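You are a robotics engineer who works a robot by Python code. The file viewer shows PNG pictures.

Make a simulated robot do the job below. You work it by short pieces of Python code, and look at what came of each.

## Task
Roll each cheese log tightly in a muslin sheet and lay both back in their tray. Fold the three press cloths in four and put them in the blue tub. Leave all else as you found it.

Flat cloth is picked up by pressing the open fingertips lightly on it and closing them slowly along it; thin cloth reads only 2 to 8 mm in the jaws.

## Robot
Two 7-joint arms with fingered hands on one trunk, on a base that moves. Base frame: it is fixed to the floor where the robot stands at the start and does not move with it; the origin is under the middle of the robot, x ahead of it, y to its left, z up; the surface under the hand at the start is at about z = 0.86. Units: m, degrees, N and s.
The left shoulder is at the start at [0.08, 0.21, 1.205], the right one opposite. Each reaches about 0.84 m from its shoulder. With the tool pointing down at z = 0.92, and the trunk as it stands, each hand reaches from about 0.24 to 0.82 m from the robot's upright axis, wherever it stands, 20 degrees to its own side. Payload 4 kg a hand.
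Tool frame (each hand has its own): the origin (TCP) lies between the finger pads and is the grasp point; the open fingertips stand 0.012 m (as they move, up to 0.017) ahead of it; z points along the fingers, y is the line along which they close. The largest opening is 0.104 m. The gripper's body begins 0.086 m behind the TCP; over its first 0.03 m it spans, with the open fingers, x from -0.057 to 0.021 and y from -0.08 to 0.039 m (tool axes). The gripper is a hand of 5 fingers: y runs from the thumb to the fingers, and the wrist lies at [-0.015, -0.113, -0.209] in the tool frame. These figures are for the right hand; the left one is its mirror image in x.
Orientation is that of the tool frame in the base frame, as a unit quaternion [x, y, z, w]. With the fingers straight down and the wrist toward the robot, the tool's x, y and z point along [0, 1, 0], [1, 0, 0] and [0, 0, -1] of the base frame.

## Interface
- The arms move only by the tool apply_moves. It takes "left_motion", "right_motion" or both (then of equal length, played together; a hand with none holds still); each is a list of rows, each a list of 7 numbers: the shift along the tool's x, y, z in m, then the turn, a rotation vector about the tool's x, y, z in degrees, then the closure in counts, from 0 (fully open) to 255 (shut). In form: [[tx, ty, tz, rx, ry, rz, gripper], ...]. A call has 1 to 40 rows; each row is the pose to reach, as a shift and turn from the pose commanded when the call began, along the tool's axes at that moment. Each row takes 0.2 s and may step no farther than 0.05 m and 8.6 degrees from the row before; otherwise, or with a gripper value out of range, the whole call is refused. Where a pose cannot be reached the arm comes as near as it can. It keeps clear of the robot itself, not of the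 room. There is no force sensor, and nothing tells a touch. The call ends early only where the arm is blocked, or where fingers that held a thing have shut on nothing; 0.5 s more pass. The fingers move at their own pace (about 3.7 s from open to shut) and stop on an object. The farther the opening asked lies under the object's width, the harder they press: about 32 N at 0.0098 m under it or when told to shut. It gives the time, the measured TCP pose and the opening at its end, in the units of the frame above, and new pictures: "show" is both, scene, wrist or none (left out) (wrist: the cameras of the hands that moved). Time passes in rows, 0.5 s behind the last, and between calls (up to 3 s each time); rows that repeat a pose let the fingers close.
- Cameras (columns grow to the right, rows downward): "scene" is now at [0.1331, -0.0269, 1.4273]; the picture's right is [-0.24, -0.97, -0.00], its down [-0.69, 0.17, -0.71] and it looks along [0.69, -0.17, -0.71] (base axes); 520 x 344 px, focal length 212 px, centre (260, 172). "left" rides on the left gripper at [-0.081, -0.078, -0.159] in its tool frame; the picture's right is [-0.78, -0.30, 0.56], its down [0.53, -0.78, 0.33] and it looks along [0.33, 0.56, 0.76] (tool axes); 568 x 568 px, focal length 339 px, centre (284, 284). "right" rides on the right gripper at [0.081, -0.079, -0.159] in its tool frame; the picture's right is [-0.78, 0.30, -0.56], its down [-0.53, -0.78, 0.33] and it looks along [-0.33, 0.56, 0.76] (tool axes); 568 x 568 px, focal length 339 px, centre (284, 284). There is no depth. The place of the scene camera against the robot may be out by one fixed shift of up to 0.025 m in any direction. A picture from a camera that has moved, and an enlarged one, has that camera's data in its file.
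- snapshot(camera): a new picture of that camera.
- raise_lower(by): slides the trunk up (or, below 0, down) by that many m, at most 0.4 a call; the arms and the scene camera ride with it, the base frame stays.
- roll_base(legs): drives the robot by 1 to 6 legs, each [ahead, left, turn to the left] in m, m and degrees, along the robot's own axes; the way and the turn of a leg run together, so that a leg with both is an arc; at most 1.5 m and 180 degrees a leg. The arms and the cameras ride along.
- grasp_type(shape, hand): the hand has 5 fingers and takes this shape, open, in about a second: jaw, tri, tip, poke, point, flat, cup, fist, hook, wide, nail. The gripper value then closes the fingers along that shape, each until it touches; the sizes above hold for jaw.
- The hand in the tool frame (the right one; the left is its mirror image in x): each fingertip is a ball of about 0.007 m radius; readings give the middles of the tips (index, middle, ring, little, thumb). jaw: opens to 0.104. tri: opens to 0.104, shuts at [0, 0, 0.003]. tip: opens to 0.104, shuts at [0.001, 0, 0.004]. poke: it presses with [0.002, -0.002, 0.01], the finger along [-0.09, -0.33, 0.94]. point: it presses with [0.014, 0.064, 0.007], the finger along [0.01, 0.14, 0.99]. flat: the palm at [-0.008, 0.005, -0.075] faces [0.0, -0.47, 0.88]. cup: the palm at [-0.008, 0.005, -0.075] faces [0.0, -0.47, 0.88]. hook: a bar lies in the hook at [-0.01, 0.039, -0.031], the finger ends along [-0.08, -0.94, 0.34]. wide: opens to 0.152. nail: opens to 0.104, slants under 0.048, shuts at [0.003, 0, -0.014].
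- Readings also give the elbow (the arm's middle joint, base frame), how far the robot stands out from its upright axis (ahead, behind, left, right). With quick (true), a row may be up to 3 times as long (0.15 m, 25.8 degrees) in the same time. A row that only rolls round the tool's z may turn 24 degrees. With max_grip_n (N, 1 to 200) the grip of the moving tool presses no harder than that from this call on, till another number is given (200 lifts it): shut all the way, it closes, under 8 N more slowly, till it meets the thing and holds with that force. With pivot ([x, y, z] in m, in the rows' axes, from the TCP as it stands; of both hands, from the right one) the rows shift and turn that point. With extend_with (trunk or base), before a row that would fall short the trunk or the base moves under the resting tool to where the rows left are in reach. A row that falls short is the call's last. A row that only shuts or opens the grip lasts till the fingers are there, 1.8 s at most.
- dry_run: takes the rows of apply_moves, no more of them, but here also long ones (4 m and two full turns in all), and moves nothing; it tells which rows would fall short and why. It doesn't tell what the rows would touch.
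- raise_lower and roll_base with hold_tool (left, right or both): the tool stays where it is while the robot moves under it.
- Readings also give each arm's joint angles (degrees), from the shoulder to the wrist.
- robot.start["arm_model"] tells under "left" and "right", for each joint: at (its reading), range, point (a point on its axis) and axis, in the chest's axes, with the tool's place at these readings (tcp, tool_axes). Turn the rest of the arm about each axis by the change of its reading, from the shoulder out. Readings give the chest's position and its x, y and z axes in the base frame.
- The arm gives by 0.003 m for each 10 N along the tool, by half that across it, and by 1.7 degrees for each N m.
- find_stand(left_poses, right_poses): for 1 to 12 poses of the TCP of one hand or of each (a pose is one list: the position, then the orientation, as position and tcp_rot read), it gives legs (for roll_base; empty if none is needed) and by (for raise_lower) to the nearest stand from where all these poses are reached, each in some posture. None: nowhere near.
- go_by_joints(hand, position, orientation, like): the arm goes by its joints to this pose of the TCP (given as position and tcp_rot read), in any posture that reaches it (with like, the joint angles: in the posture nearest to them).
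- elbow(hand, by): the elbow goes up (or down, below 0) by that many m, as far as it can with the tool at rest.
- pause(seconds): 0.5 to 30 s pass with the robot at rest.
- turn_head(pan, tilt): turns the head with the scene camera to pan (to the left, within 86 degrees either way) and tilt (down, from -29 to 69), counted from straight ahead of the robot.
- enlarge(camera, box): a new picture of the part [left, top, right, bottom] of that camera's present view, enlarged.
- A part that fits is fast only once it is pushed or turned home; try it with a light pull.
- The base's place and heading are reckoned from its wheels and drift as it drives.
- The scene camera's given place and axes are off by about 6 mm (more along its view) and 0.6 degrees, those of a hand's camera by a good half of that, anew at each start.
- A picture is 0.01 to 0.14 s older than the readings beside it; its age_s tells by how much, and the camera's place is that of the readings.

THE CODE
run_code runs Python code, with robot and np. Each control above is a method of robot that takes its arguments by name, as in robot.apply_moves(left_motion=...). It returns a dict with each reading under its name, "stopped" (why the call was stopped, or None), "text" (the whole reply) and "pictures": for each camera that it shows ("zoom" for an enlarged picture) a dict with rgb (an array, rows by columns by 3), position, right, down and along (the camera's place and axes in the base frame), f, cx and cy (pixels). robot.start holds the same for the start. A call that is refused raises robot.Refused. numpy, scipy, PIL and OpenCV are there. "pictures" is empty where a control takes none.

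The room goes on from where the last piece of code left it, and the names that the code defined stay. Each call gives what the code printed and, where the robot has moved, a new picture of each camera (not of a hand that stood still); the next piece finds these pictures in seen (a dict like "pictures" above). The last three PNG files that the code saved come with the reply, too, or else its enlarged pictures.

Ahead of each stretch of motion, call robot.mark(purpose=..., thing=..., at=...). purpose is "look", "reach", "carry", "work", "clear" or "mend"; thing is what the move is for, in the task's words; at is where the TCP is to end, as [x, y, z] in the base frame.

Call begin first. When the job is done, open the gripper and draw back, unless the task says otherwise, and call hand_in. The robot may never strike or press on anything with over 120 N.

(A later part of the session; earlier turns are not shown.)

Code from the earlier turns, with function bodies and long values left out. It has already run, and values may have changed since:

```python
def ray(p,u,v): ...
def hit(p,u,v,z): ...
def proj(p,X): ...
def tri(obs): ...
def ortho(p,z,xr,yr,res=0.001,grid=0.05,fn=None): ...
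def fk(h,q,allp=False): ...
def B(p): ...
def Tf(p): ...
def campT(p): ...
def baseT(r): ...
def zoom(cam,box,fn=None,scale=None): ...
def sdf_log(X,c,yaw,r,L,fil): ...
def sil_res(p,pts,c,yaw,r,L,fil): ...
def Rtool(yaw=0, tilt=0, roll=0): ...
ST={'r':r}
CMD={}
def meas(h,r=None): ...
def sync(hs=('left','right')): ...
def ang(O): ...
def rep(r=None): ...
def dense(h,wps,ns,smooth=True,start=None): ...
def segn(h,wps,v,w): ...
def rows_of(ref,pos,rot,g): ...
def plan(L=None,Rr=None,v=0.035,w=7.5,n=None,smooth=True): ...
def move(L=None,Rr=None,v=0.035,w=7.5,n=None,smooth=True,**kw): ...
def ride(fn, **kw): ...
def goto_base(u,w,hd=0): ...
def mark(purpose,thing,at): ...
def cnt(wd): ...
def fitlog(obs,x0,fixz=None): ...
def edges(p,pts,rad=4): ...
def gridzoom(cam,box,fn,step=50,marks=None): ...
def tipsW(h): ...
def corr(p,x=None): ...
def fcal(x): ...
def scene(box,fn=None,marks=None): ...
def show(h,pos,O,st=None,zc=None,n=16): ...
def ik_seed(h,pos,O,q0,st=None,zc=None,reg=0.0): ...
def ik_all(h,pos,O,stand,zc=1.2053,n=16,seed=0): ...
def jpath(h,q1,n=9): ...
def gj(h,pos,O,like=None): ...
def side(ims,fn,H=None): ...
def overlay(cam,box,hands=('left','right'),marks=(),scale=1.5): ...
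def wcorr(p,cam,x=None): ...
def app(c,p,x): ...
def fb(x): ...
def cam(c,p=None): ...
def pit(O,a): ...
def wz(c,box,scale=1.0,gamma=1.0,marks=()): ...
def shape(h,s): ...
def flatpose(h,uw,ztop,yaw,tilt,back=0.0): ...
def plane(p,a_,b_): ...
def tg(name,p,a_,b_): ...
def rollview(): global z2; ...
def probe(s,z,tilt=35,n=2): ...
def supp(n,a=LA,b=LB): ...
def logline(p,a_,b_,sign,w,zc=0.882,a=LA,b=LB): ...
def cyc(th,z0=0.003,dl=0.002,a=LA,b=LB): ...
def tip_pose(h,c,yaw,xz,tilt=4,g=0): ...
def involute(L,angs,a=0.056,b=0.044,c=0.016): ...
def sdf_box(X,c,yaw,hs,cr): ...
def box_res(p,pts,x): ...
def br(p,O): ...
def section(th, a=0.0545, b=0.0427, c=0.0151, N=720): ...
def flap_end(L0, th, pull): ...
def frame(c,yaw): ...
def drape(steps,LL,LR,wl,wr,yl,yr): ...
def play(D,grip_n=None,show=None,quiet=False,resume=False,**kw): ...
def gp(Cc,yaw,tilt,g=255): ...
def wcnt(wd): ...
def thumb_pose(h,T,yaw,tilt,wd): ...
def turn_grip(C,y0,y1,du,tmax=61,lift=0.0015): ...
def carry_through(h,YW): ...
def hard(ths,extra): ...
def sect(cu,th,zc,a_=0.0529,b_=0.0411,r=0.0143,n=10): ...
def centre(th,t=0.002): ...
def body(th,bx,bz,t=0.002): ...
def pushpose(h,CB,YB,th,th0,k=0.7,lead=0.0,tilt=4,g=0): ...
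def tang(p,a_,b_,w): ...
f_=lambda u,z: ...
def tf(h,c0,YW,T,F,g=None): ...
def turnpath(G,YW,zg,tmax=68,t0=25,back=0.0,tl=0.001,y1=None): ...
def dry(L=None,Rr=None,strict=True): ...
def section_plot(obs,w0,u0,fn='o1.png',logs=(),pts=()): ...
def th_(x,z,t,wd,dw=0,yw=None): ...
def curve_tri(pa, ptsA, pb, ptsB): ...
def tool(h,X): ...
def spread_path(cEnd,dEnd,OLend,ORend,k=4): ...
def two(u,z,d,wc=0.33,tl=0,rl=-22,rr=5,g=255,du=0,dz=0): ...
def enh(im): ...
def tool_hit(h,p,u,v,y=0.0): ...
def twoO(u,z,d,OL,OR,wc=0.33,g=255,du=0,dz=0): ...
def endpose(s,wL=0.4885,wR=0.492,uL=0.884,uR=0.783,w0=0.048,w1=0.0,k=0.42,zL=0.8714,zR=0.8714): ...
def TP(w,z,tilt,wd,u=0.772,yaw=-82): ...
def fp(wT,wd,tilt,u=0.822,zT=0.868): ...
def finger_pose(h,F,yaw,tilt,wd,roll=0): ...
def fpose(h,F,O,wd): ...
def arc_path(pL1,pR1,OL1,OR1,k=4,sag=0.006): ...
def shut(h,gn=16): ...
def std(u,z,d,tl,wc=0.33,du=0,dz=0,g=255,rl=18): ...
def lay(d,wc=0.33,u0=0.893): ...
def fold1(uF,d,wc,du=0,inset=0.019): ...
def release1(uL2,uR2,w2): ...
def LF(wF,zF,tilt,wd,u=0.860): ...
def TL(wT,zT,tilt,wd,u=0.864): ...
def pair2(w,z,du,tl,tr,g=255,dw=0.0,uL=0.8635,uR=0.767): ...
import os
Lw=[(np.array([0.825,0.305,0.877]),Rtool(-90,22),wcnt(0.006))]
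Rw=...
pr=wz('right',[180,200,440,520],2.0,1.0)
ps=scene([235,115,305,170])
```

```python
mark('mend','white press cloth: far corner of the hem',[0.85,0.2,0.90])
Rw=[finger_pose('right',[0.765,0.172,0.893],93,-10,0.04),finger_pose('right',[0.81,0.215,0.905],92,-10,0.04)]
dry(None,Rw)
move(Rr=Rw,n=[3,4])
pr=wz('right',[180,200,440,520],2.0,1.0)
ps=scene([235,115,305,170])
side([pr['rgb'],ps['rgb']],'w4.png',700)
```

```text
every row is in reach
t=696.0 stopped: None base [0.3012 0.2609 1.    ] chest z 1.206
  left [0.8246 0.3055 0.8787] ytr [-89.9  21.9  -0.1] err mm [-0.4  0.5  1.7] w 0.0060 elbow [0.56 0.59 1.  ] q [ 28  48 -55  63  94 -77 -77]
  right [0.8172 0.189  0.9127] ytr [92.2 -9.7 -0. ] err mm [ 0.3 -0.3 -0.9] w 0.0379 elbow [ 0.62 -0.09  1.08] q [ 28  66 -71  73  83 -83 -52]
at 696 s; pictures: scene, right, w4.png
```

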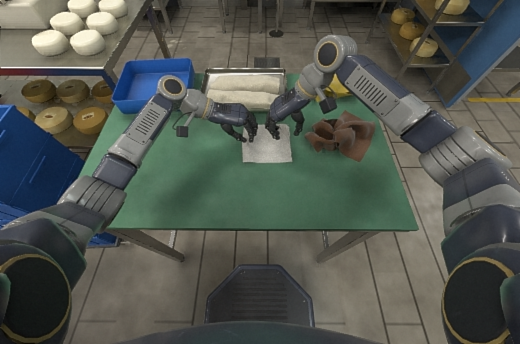

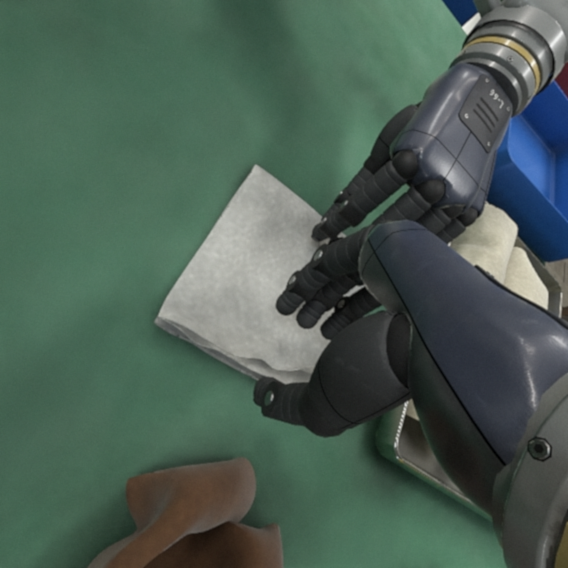

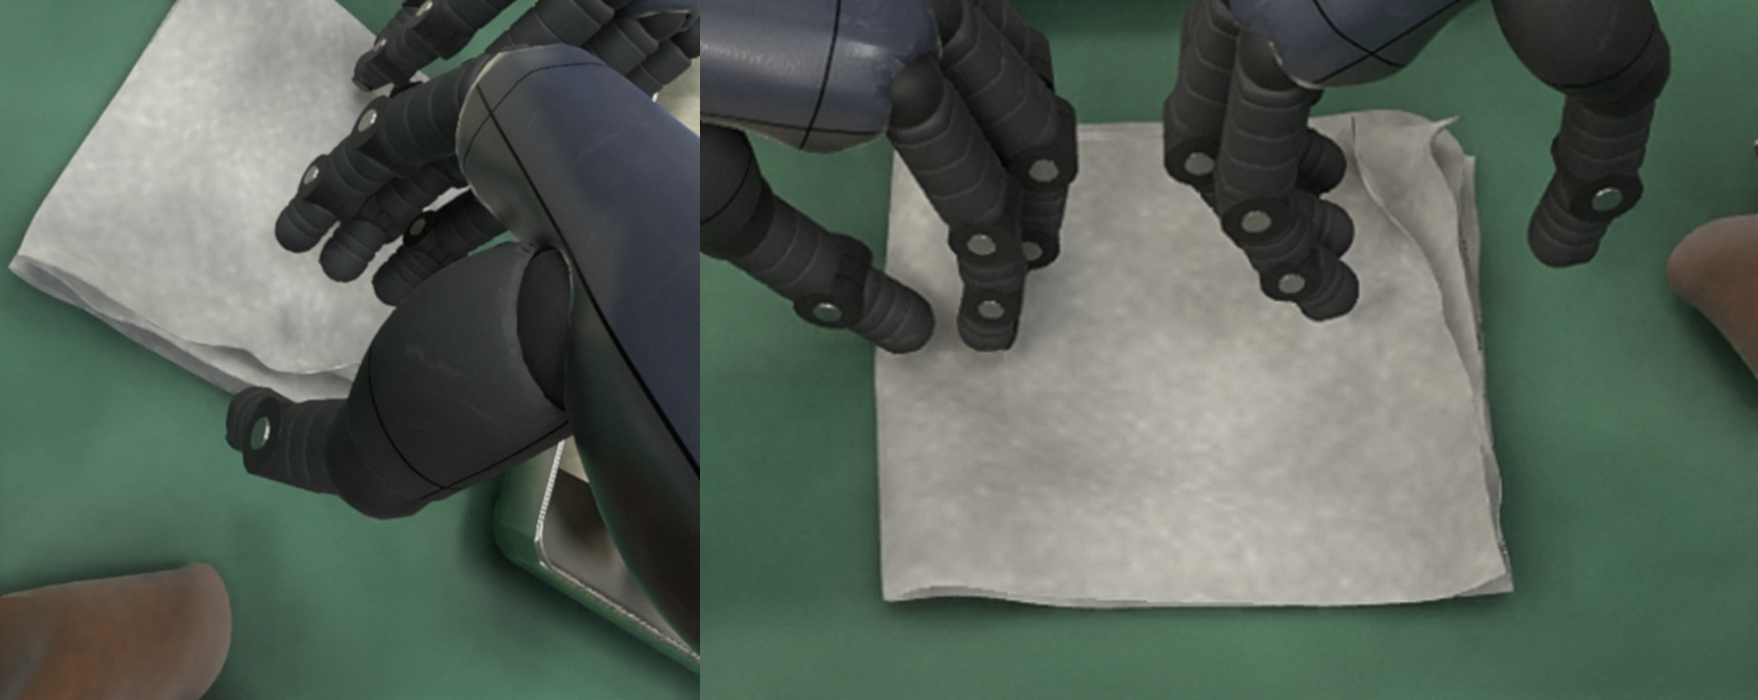

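```python
mark('mend','white press cloth: stroke far corner flat',[0.855,0.15,0.88])
Rw=[finger_pose('right',[0.845,0.228,0.89],91,-10,0.04),finger_pose('right',[0.849,0.222,0.875],91,-10,0.04),finger_pose('right',[0.85,0.198,0.873],91,-10,0.04),finger_pose('right',[0.85,0.176,0.8715],91,-10,0.04)]
dry(None,Rw)
move(Rr=Rw,n=[3,2,3,3],quiet=True)
mark('clear','white press cloth',[0.80,0.10,0.98])
Rw=[finger_pose('right',[0.85,0.172,0.895],91,-10,0.04),(np.array([0.80,0.11,0.985]),Rtool(70,-3),wcnt(0.04))]
dry(None,Rw)
move(Rr=Rw,n=[3,4])
pl=wz('left',[160,150,480,470],2.0,1.3)
ps=scene([235,115,305,170])
side([pl['rgb'],ps['rgb']],'w5.png',700)
```

```text
every row is in reach
every row is in reach
t=700.6 stopped: None base [0.3012 0.2609 1.    ] chest z 1.207
  left [0.8241 0.3053 0.879 ] ytr [-89.9  21.9  -0.1] err mm [-0.9  0.3  2. ] w 0.0049 elbow [0.56 0.59 1.  ] q [ 28  48 -55  62  94 -77 -78]
  right [0.7996 0.1093 0.9842] ytr [69.9 -2.8 -0.1] err mm [-0.4 -0.7 -0.8] w 0.0377 elbow [ 0.56 -0.16  1.08] q [ 47  66 -66  90  84 -84 -34]
at 701 s; pictures: scene, right, w5.png
```

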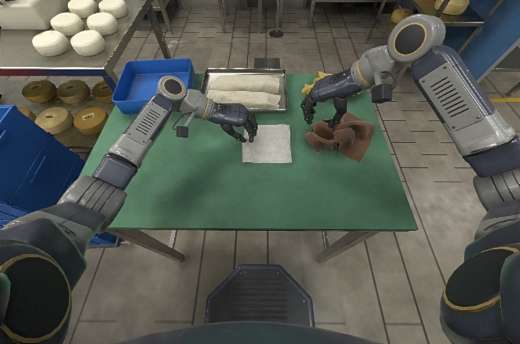

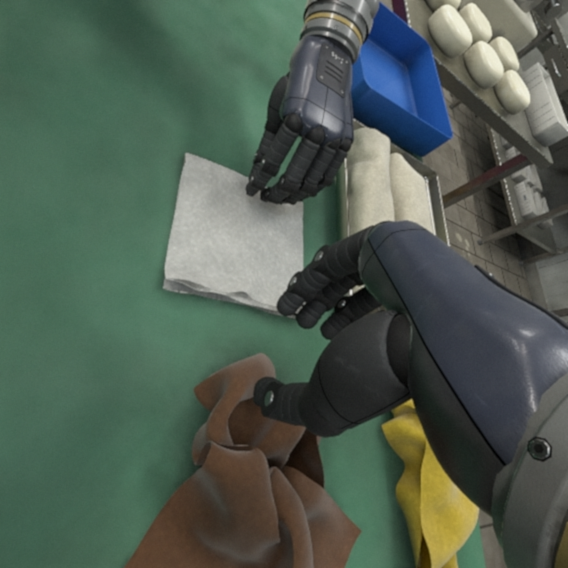

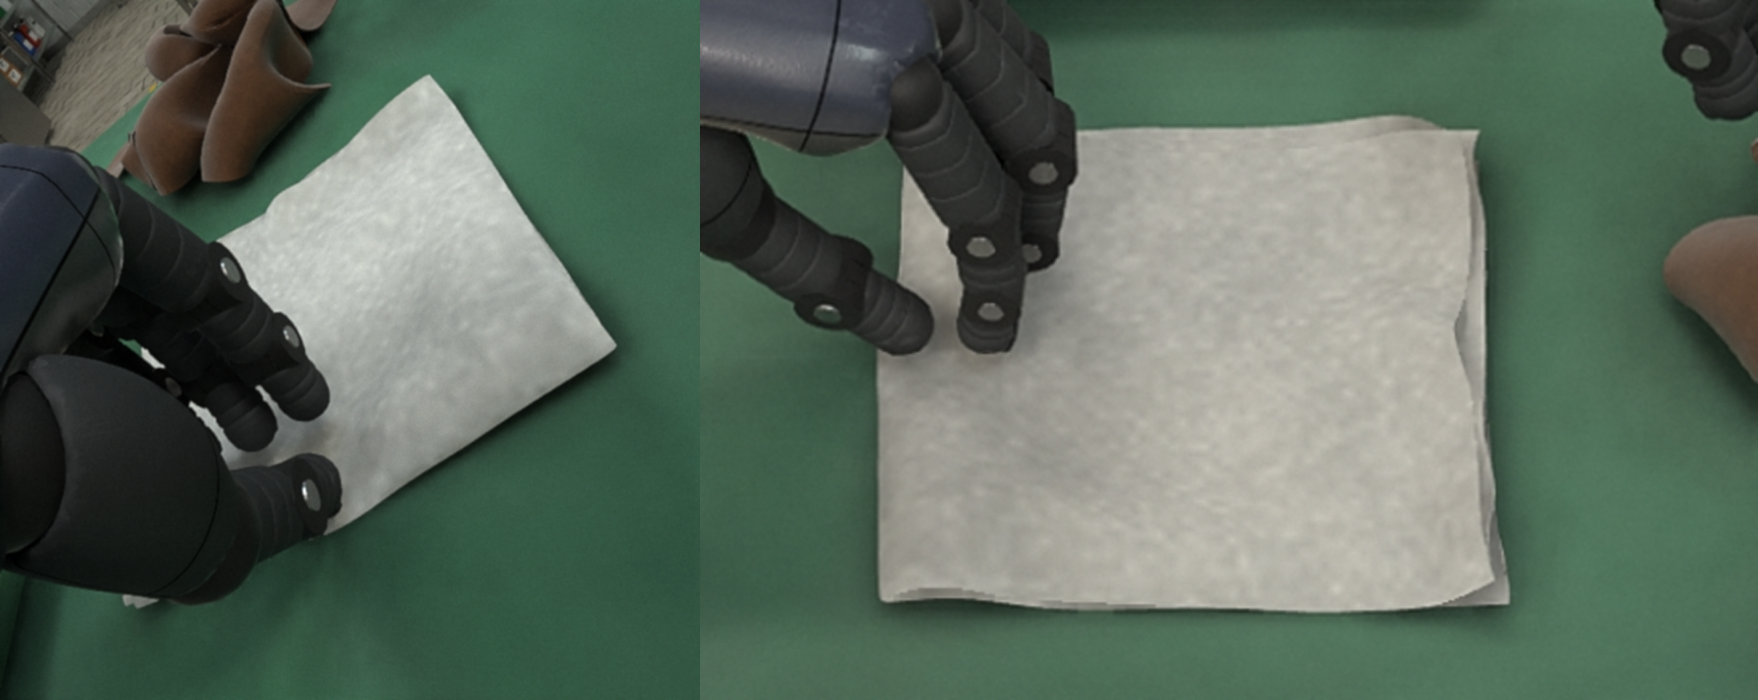

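```python
k=688/700
for nm,(x,y) in dict(nearleft=(881,601),midleft=(877,380),upleft=(903,175),nearright=(1508,603),farright=(1478,130),farmid=(1100,130)).items():
    print(nm,np.round(hit(ps,(x-700)*k,y*k,0.865),4))
print([np.round(t,4) for t in tipsW('left')])
k=1136/700
for (x,y) in [(616,347),(470,445),(340,528),(128,600)]: print(np.round(hit(pl,x*k,y*k,0.865),4))
```

```text
nearleft [0.7482 0.3164 0.865 ]
midleft [0.8119 0.3209 0.865 ]
upleft [0.8773 0.3179 0.865 ]
nearright [0.7498 0.1709 0.865 ]
farright [0.8948 0.1699 0.865 ]
farmid [0.8933 0.2678 0.865 ]
[array([0.8178, 0.2943, 0.8786]), array([0.8355, 0.2943, 0.8798]), array([0.8514, 0.295 , 0.8824]), array([0.8676, 0.2981, 0.8946]), array([0.824 , 0.3152, 0.8711])]
[0.7488 0.3174 0.865 ]
[0.7858 0.3223 0.865 ]
[0.8221 0.3261 0.865 ]
[0.8928 0.3146 0.865 ]
at 701 s; pictures: none, as the robot has not moved
```

```python
print(ST['r']['right_fingertips'],ST['r']['right_width']); print(ST['r']['left_fingertips'],ST['r']['left_width'])
```

```text
[[0.0044, 0.0265, 0.0044], [-0.0108, 0.0271, 0.0043], [-0.028, 0.0266, 0.0], [-0.0418, 0.0285, -0.0119], [-0.0012, -0.027, 0.0028]] 0.0377
[[-0.0063, 0.0101, 0.0045], [0.0114, 0.0106, 0.0034], [0.0273, 0.0109, 0.0007], [0.0434, 0.0127, -0.0118], [-0.0001, -0.0121, 0.0037]] 0.0049
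at 701 s; pictures: none, as the robot has not moved
```

```python
def deep(F,wd,tz=0.8672,yaw=-90,tmax=24,h='left'):
    tl=min(tmax,np.degrees(np.arcsin((F[2]-tz+0.0015)/(wd+0.015))))
    return finger_pose(h,F,yaw,tl,wd)
mark('reach','white press cloth: pinch the fold',[0.82,0.30,0.874])
F=np.array([0.811,0.277,0.8728])
P0=deep(F,0.048); print(P0[0],ang(P0[1]),P0[0]+P0[1]@[0,-0.031,0.003])
Lw=[(np.array([0.823,0.307,0.895]),Rtool(-90,16),wcnt(0.03)),(P0[0]+[0,0.001,0.014],Rtool(-90,9),P0[2]),P0]
dry(Lw)
move(Lw,n=[3,3,3],grip_n=8,quiet=True)
print([np.round(t,4) for t in tipsW('left')],ST['r']['left_width'])
Lw=[deep(F,0.036),deep(F,0.024)]
move(Lw,n=[4,4])
print([np.round(t,4) for t in tipsW('left')],ST['r']['left_width'])
pl=wz('left',[160,150,480,470],2.0,1.3)
ps=scene([235,115,305,170])
side([pl['rgb'],ps['rgb']],'w6.png',700)
```

```text
[0.817  0.3083 0.8733] [-90.       6.4709   0.    ] [0.817  0.3387 0.8668]
every row is in reach
[array([0.8111, 0.2781, 0.8756]), array([0.8275, 0.2784, 0.8754]), array([0.8451, 0.2775, 0.8792]), array([0.8603, 0.2767, 0.8921]), array([0.8165, 0.34  , 0.8691])] 0.0461
t=705.0 stopped: None base [0.3012 0.2609 1.    ] chest z 1.206
  left [0.8167 0.2968 0.8736] ytr [-89.8  10.6  -0.1] err mm [-0.3  0.4  0.3] w 0.0216 elbow [0.57 0.59 1.01] q [ 27  51 -61  68  86 -75 -66]
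  right [0.8002 0.1094 0.9837] ytr [70.1 -3.  -0. ] err mm [ 0.2 -0.6 -1.3] w 0.0377 elbow [ 0.56 -0.16  1.08] q [ 47  66 -66  90  84 -84 -34]
[array([0.8113, 0.2811, 0.8732]), array([0.8274, 0.2785, 0.8741]), array([0.8439, 0.2822, 0.8762]), array([0.8588, 0.2835, 0.888 ]), array([0.8155, 0.3083, 0.8708])] 0.0216
at 705 s; pictures: scene, left, w6.png
```

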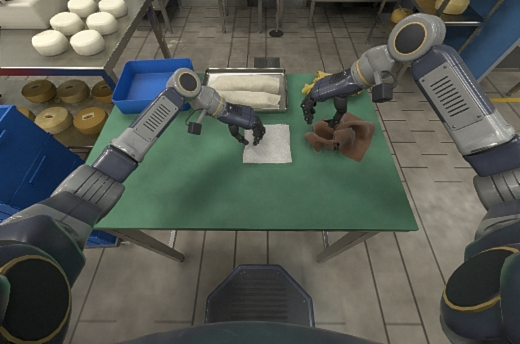

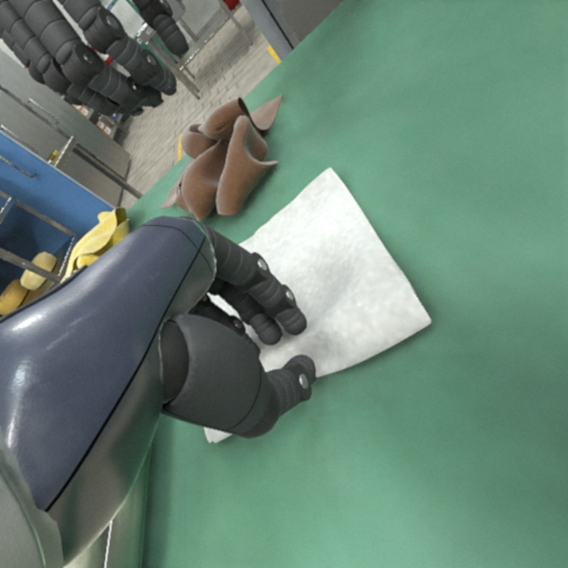

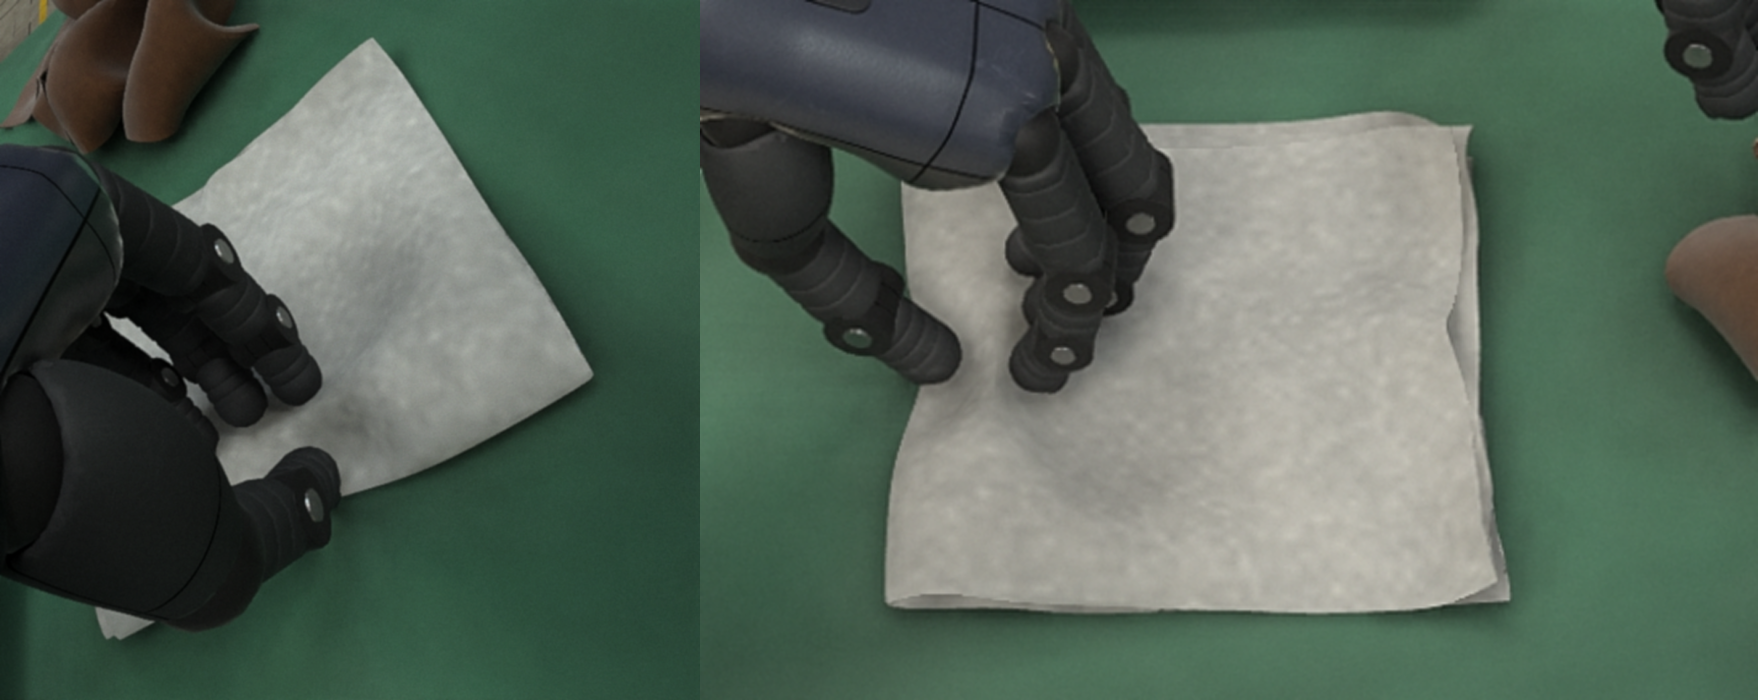

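```python
print(ST['r']['left_fingertips'])
pl=wz('left',[240,300,360,420],1.5,0.9)
ps=scene([240,128,268,152])
pr=wz('right',[215,145,315,245],1.5,0.9)
side([pl['rgb'],ps['rgb'],pr['rgb']],'w7.png',600)
```

```text
[[-0.0054, 0.0153, 0.0033], [0.0107, 0.0181, 0.0029], [0.0272, 0.0149, 0.0001], [0.0421, 0.0159, -0.0117], [-0.0011, -0.0118, 0.0006]]
at 705 s; pictures: none, as the robot has not moved
```

```python
side([pl['rgb'],ps['rgb'],pr['rgb']],'w8.png',600)
```

```text
at 705 s; pictures: none, as the robot has not moved
```

View /workdir/runs/start0/w8.png

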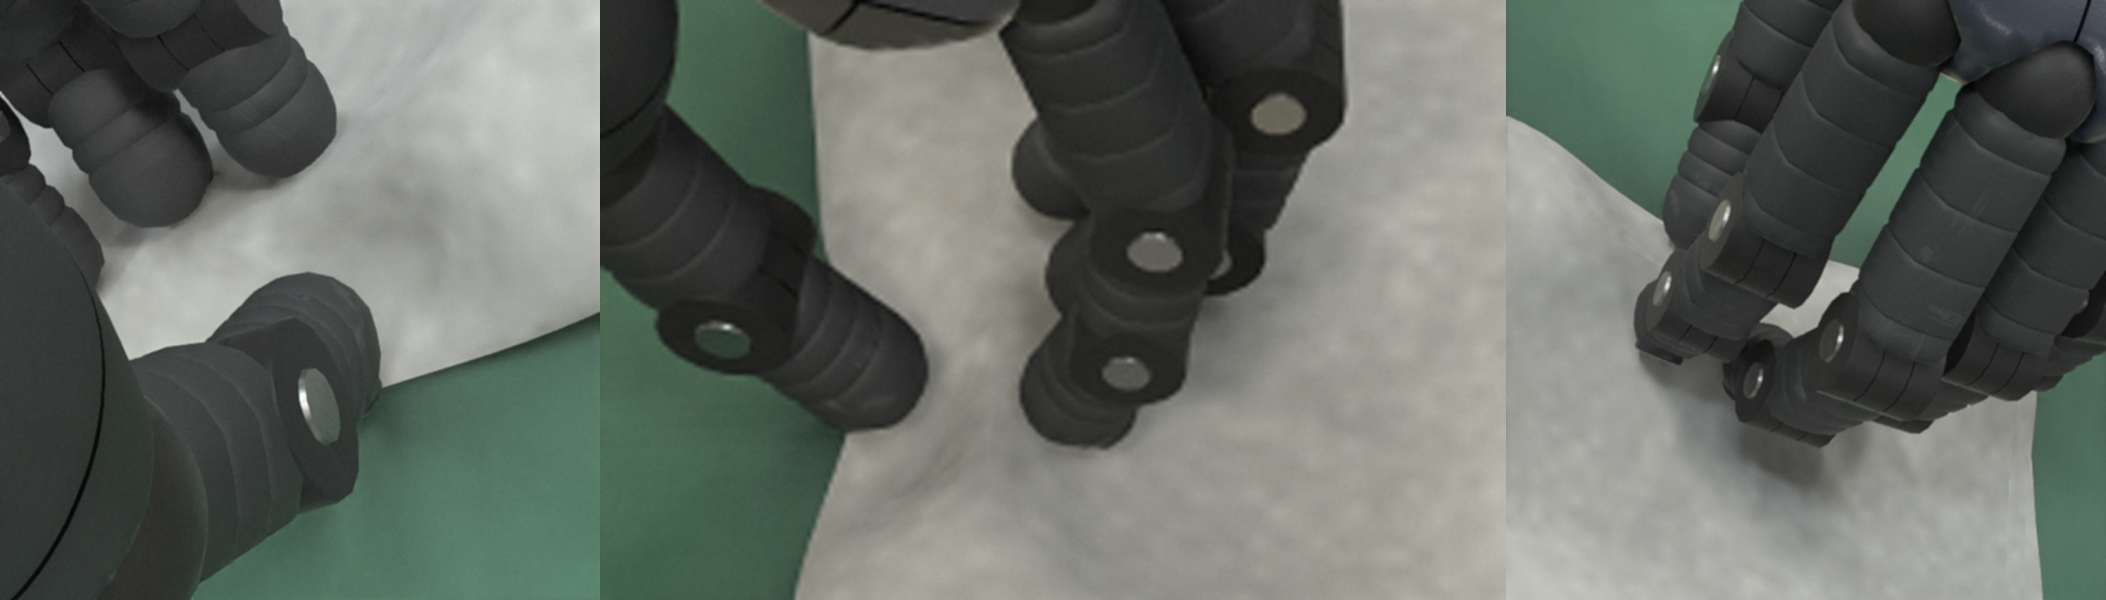

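```python
mark('mend','white press cloth: pinch the fold with the thumb on the table',[0.817,0.305,0.872])
F=np.array([0.811,0.278,0.8735])
Lw=[deep(F,0.038,0.8685),deep(F,0.052,0.8685),deep(F,0.052,0.8645)]
dry(Lw)
move(Lw,n=[3,3,2],grip_n=20,quiet=True)
print([np.round(t,4) for t in tipsW('left')],ST['r']['left_width'],meas('left')[0]-CMD['left'][0])
pl=wz('left',[200,260,400,460],1.5,0.9)
ps=scene([232,120,280,168])
side([pl['rgb'],ps['rgb']],'x1.png',600)
```

```text
every row is in reach
[array([0.8117, 0.2806, 0.8788]), array([0.8281, 0.2791, 0.879 ]), array([0.8456, 0.2798, 0.8814]), array([0.8598, 0.2797, 0.8949]), array([0.818 , 0.3506, 0.8689])] 0.0547 [0.0005 0.0011 0.0056]
at 707 s; pictures: scene, left, x1.png
```

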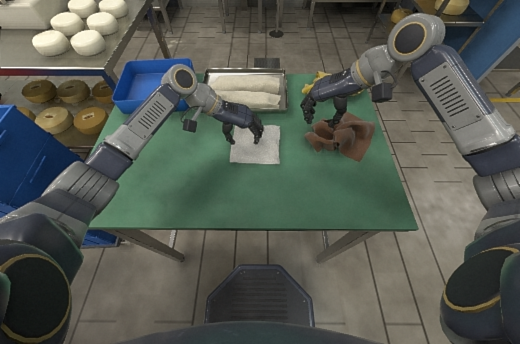

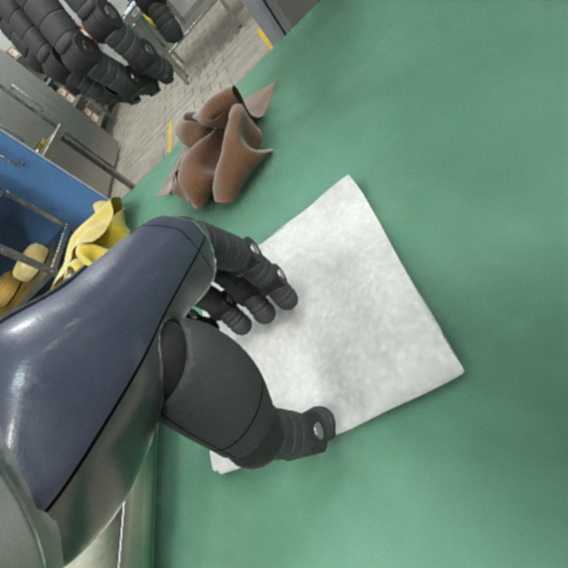

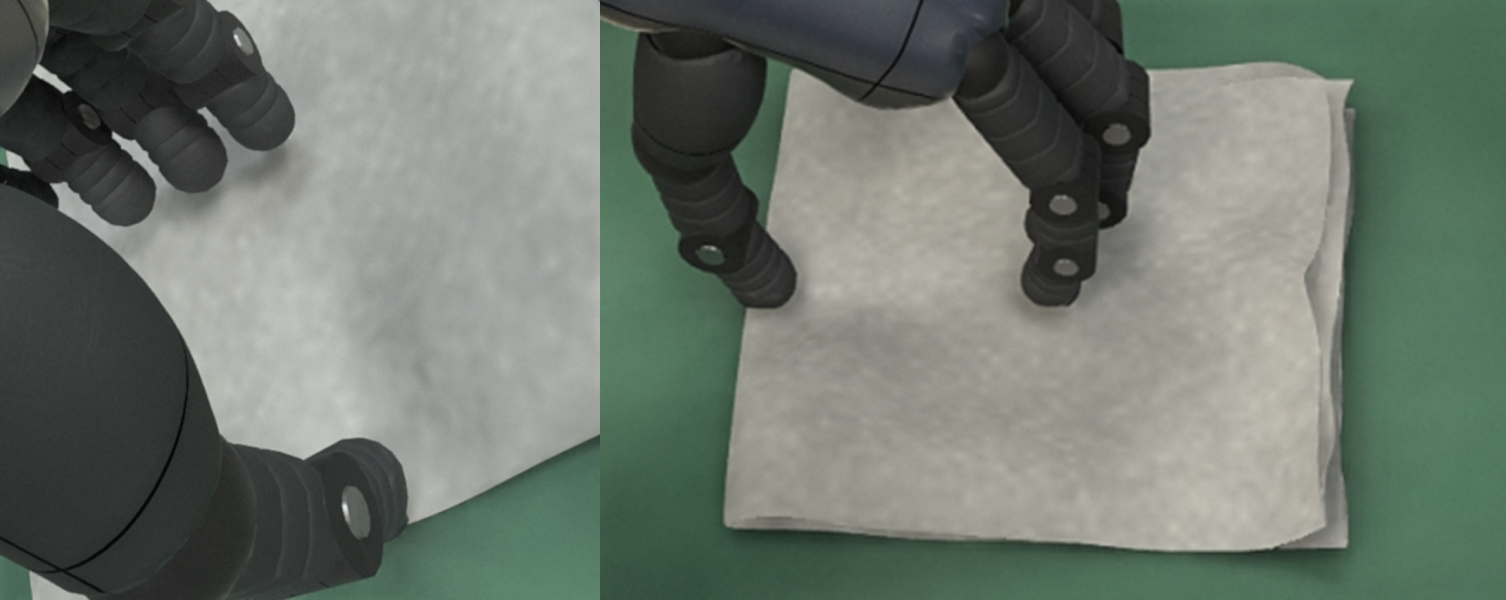

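```python
mark('reach','white press cloth: pinch the fold',[0.817,0.315,0.873])
T=np.array([0.818,0.350,0.8668])
Lw=[thumb_pose('left',T,-90,13,0.040),thumb_pose('left',T,-90,14,0.031),thumb_pose('left',T+[0,0,0.0005],-90,8,0.031)]
dry(Lw)
move(Lw,n=[3,3,2],grip_n=12,quiet=True)
print([np.round(t,4) for t in tipsW('left')],ST['r']['left_width'],meas('left')[0]-CMD['left'][0])
F=CMD['left'][0]+CMD['left'][1]@[-0.006,0.031/2+0.007,0.004]; print(F)
Lw=[deep(F,0.022,0.8675),deep(F,0.013,0.868)]
move(Lw,n=[4,4],quiet=True)
print([np.round(t,4) for t in tipsW('left')],ST['r']['left_width'],meas('left')[0]-CMD['left'][0])
pl=wz('left',[200,260,400,460],1.5,0.9)
ps=scene([225,120,285,168])
side([pl['rgb'],ps['rgb']],'x2.png',600)
```

```text
every row is in reach
[array([0.8115, 0.3052, 0.8751]), array([0.8288, 0.3055, 0.8745]), array([0.8454, 0.3063, 0.8778]), array([0.8597, 0.3059, 0.8906]), array([0.8179, 0.3497, 0.8697])] 0.0303 [-0.0002 -0.0004  0.0024]
[0.812  0.3053 0.8726]
[array([0.8116, 0.3055, 0.8756]), array([0.829 , 0.3052, 0.8752]), array([0.8454, 0.3047, 0.8795]), array([0.8601, 0.3066, 0.8918]), array([0.8182, 0.3334, 0.8698])] 0.0146 [-0.0002  0.0008  0.0025]
at 711 s; pictures: scene, left, x2.png
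```

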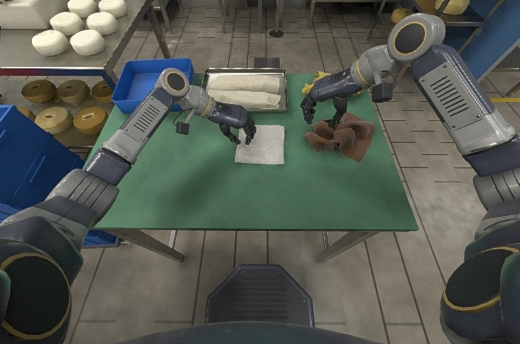

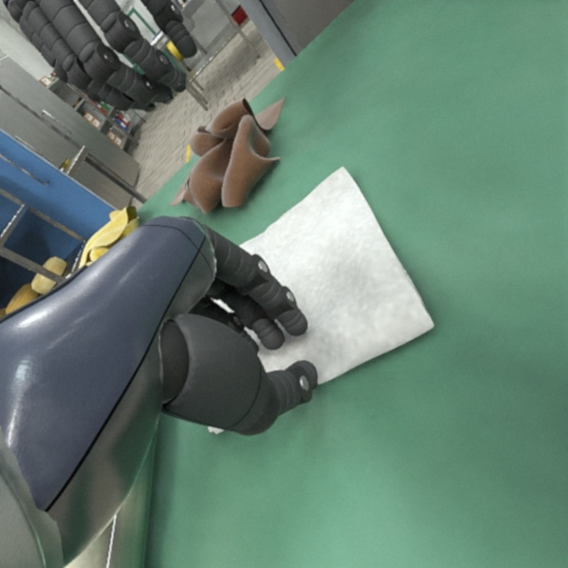

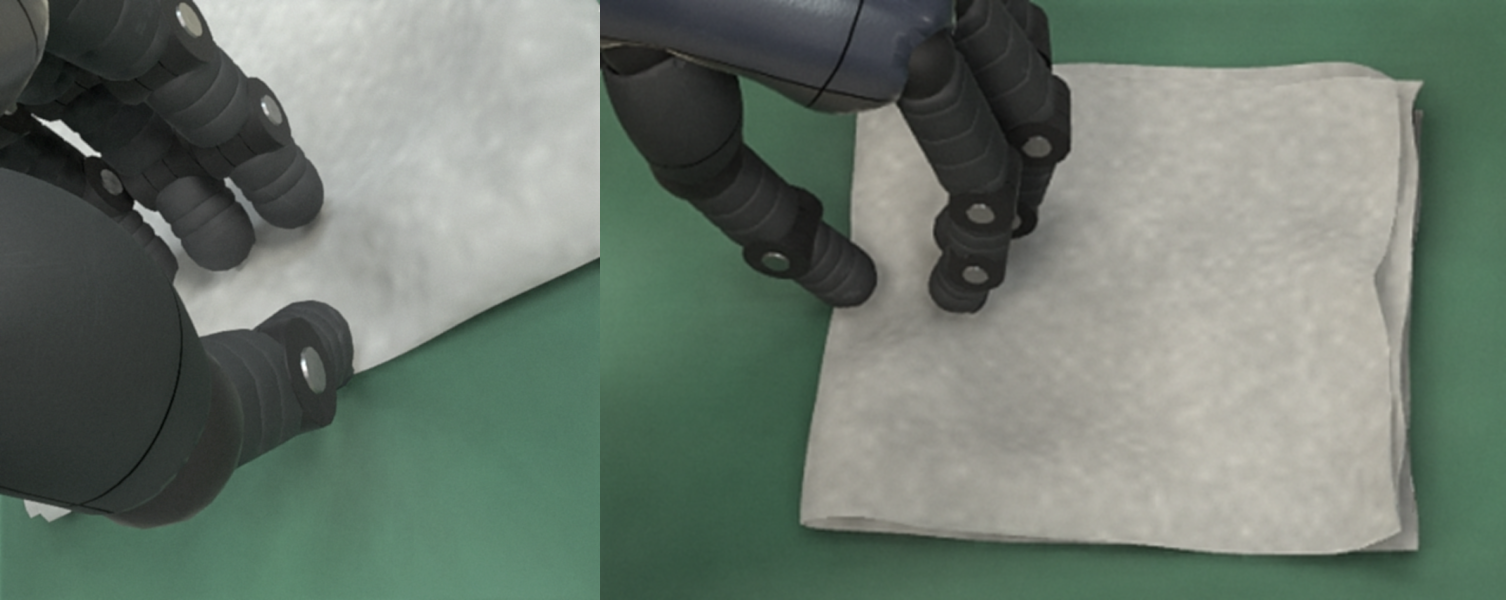

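```python
mark('mend','white press cloth: pinch the fold with fingers pressing',[0.817,0.30,0.872])
T=np.array([0.818,0.3334,0.8675])
Lw=[thumb_pose('left',T,-90,16,0.031),thumb_pose('left',T+[0,0,0.0],-90,2.5,0.031)]
dry(Lw)
move(Lw,n=[4,3],grip_n=12,quiet=True)
print([np.round(t,4) for t in tipsW('left')],ST['r']['left_width'],meas('left')[0]-CMD['left'][0])
F=CMD['left'][0]+CMD['left'][1]@[-0.006,0.031/2+0.007,0.004]; print(F)
Lw=[finger_pose('left',F,-90,3,0.022),finger_pose('left',F+[0,0,0.0003],-90,4,0.014)]
move(Lw,n=[4,4],quiet=True)
print([np.round(t,4) for t in tipsW('left')],ST['r']['left_width'],meas('left')[0]-CMD['left'][0])
pl=wz('left',[200,260,400,460],1.5,0.9)
ps=scene([230,120,295,168])
side([pl['rgb'],ps['rgb']],'x3.png',600)
```

```text
every row is in reach
[array([0.8119, 0.2882, 0.8712]), array([0.8286, 0.2887, 0.8705]), array([0.8465, 0.2879, 0.8749]), array([0.8599, 0.2866, 0.8856]), array([0.8188, 0.3367, 0.8698])] 0.0326 [-0.0004 -0.0003  0.0024]
[0.812  0.2884 0.8685]
[array([0.8111, 0.2884, 0.8705]), array([0.8284, 0.2878, 0.8705]), array([0.8469, 0.2881, 0.8745]), array([0.8595, 0.2867, 0.8867]), array([0.8171, 0.3153, 0.8702])] 0.0151 [-0.0001  0.0004  0.0014]
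at 716 s; pictures: scene, left, x3.png
```

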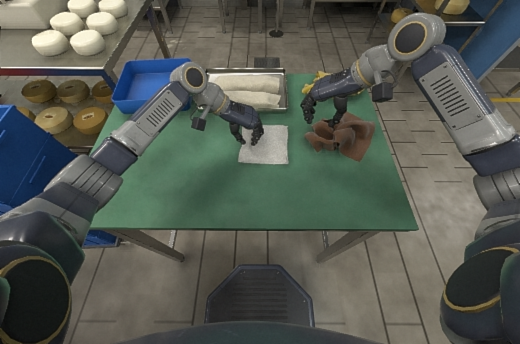

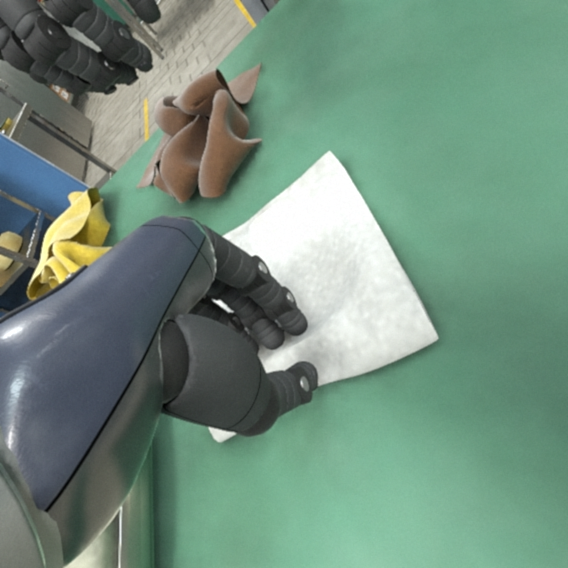

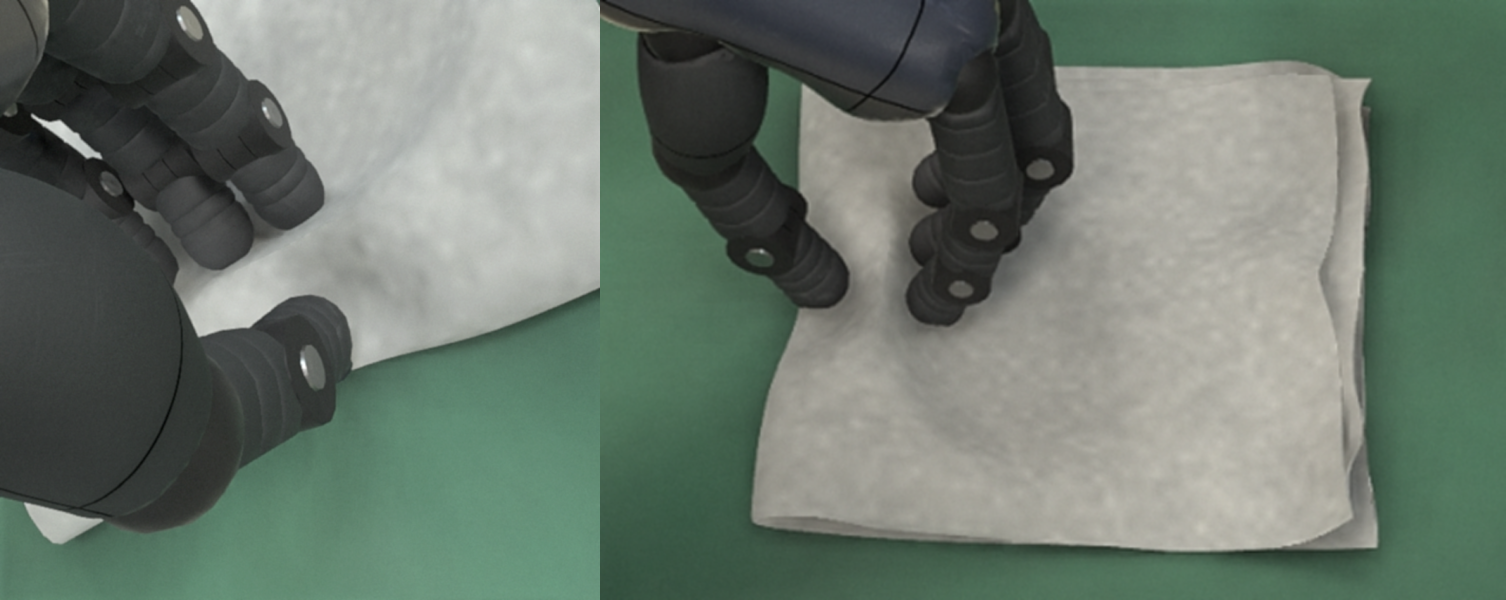

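```python
P=finger_pose('left',F+[0,0,0.0006],-90,5,0.007)
move([(P[0],P[1],255)],n=[4],grip_n=14,quiet=True)
print(ST['r']['left_width'])
move([(P[0],P[1],255)],n=[1],quiet=True)
print([np.round(t,4) for t in tipsW('left')],ST['r']['left_width'],meas('left')[0]-CMD['left'][0])
pl=wz('left',[200,260,400,460],1.5,0.9)
ps=scene([230,120,295,168])
side([pl['rgb'],ps['rgb']],'x4.png',600)
```

```text
0.0058
[array([0.8121, 0.2902, 0.8701]), array([0.8276, 0.2915, 0.8718]), array([0.8455, 0.2943, 0.8715]), array([0.8585, 0.2948, 0.8854]), array([0.8173, 0.3039, 0.872 ])] 0.0051 [-0.0007  0.0002  0.0009]
at 717 s; pictures: scene, left, x4.png
```

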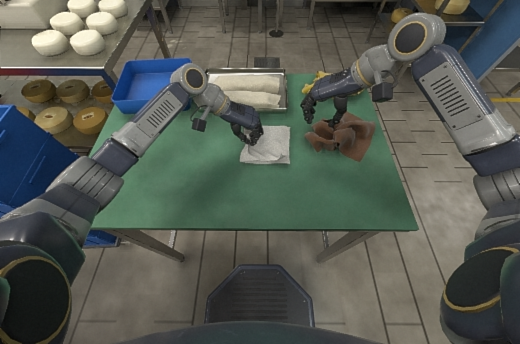

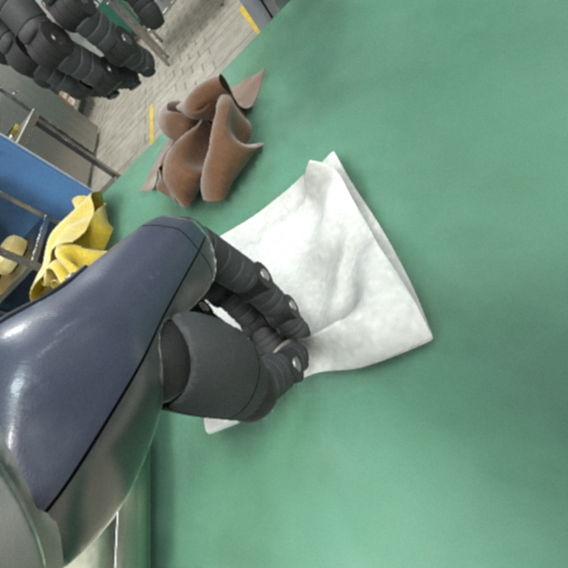

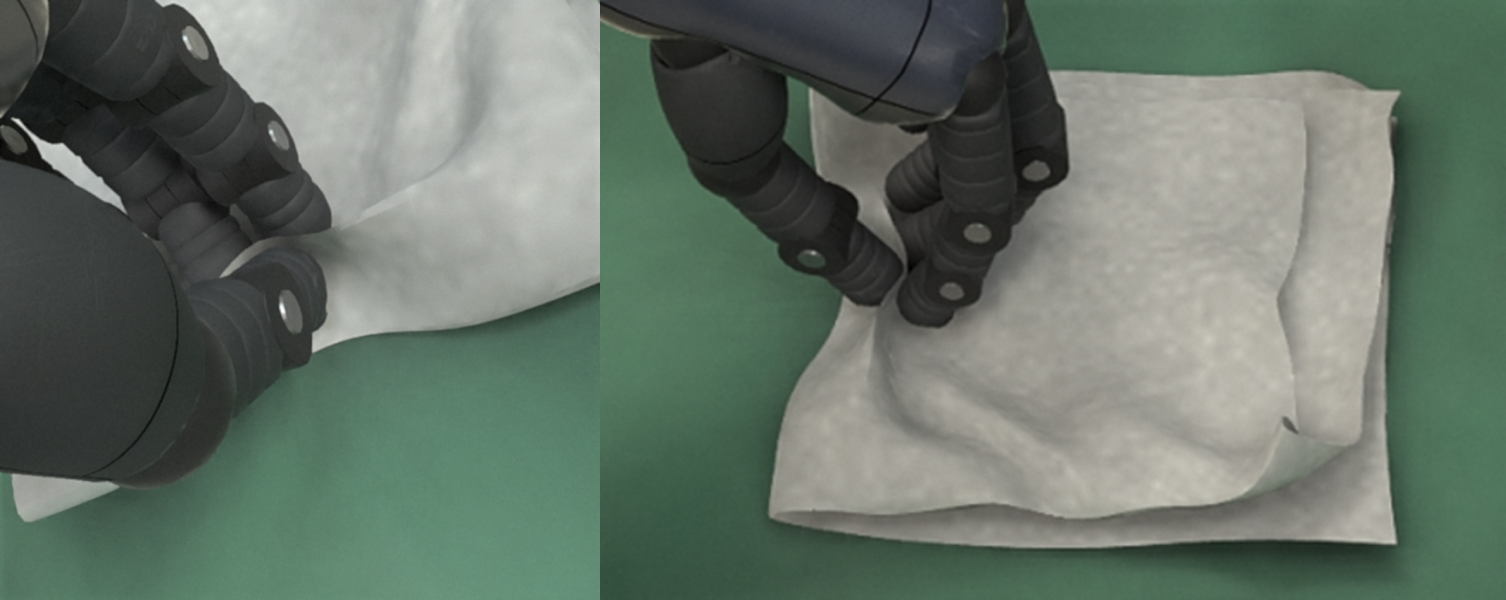

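```python
mark('mend','white press cloth: spread the pinched layer back flat',[0.817,0.29,0.872])
Lw=[finger_pose('left',[0.812,0.283,0.8698],-90,5,0.016),finger_pose('left',[0.812,0.268,0.8700],-90,3.5,0.036),finger_pose('left',[0.812,0.252,0.8703],-90,3,0.056)]
dry(Lw)
move(Lw,n=[3,4,4],quiet=True)
print([np.round(t,4) for t in tipsW('left')],ST['r']['left_width'],meas('left')[0]-CMD['left'][0])
pl=wz('left',[160,120,500,460],1.5,0.9)
ps=scene([230,120,295,168])
side([pl['rgb'],ps['rgb']],'x5.png',600)
```

```text
every row is in reach
[array([0.8107, 0.2532, 0.8722]), array([0.8286, 0.2525, 0.8722]), array([0.8452, 0.2539, 0.8769]), array([0.859 , 0.2539, 0.8883]), array([0.8169, 0.3263, 0.87  ])] 0.0573 [-0.0008 -0.0002  0.0021]
at 721 s; pictures: scene, left, x5.png
```

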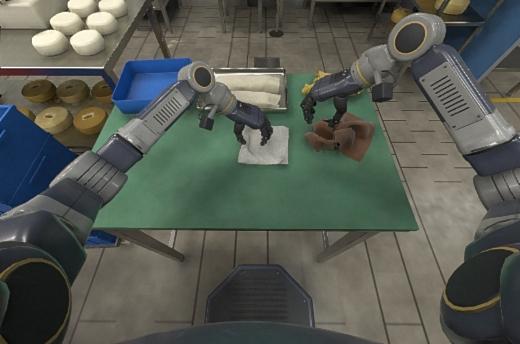

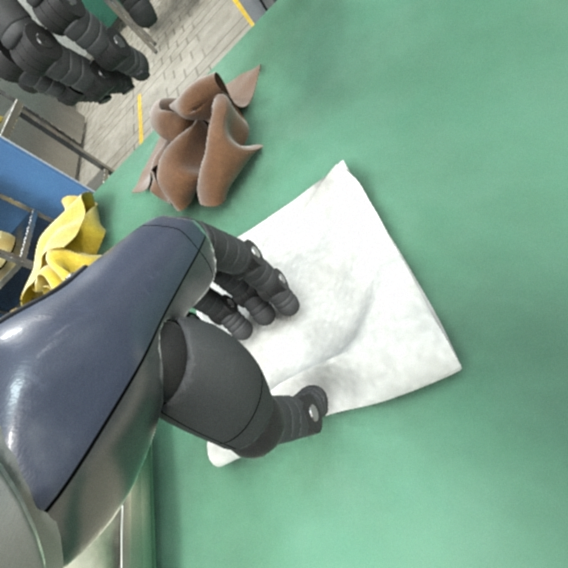

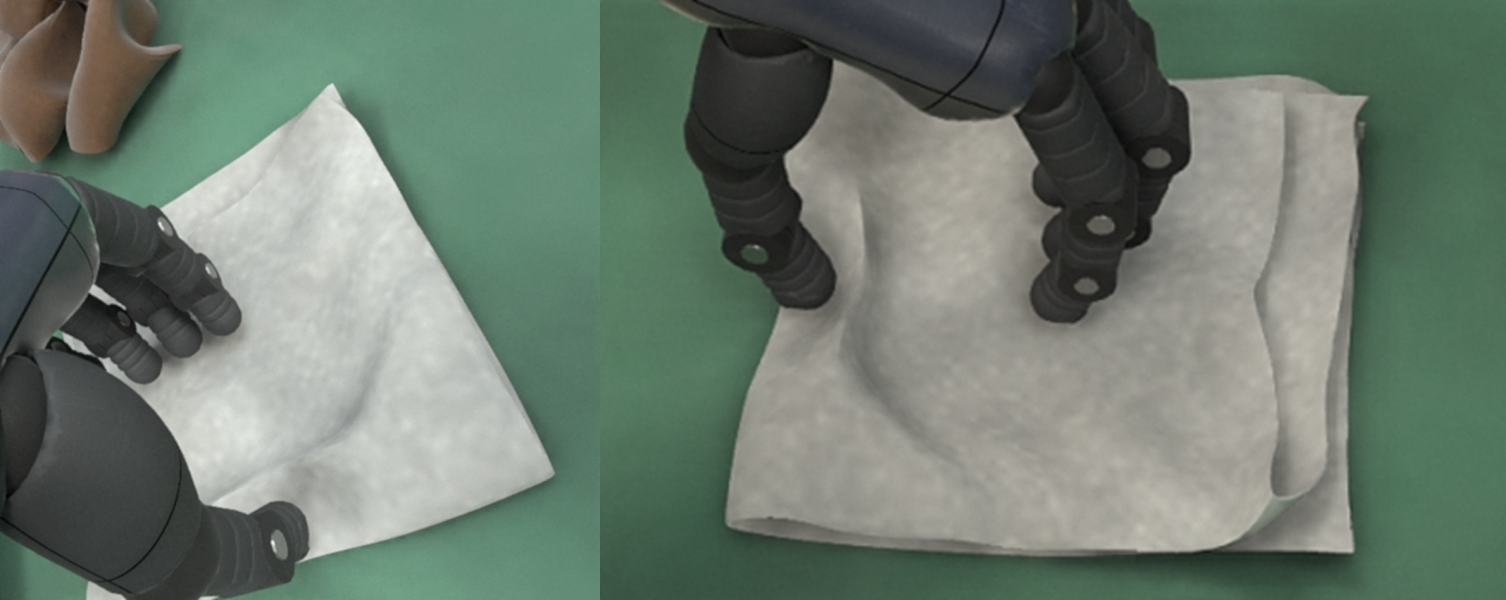

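```python
T=np.array([0.817,0.3262,0.8677])
Lw=[thumb_pose('left',T,-90,0.5,0.056),thumb_pose('left',T,-90,0.5,0.068),thumb_pose('left',T,-90,0.5,0.080)]
dry(Lw)
move(Lw,n=[2,3,3],quiet=True)
print([np.round(t,4) for t in tipsW('left')],ST['r']['left_width'],meas('left')[0]-CMD['left'][0])
pl=wz('left',[160,120,500,460],1.5,0.9)
ps=scene([230,120,295,168])
side([pl['rgb'],ps['rgb']],'x6.png',600)
```

```text
every row is in reach
[array([0.8105, 0.2316, 0.8687]), array([0.8279, 0.2263, 0.8693]), array([0.8444, 0.232 , 0.8718]), array([0.8589, 0.2329, 0.886 ]), array([0.8164, 0.3274, 0.8677])] 0.0814 [-0.0005 -0.0004  0.0009]
at 723 s; pictures: scene, left, x6.png
```

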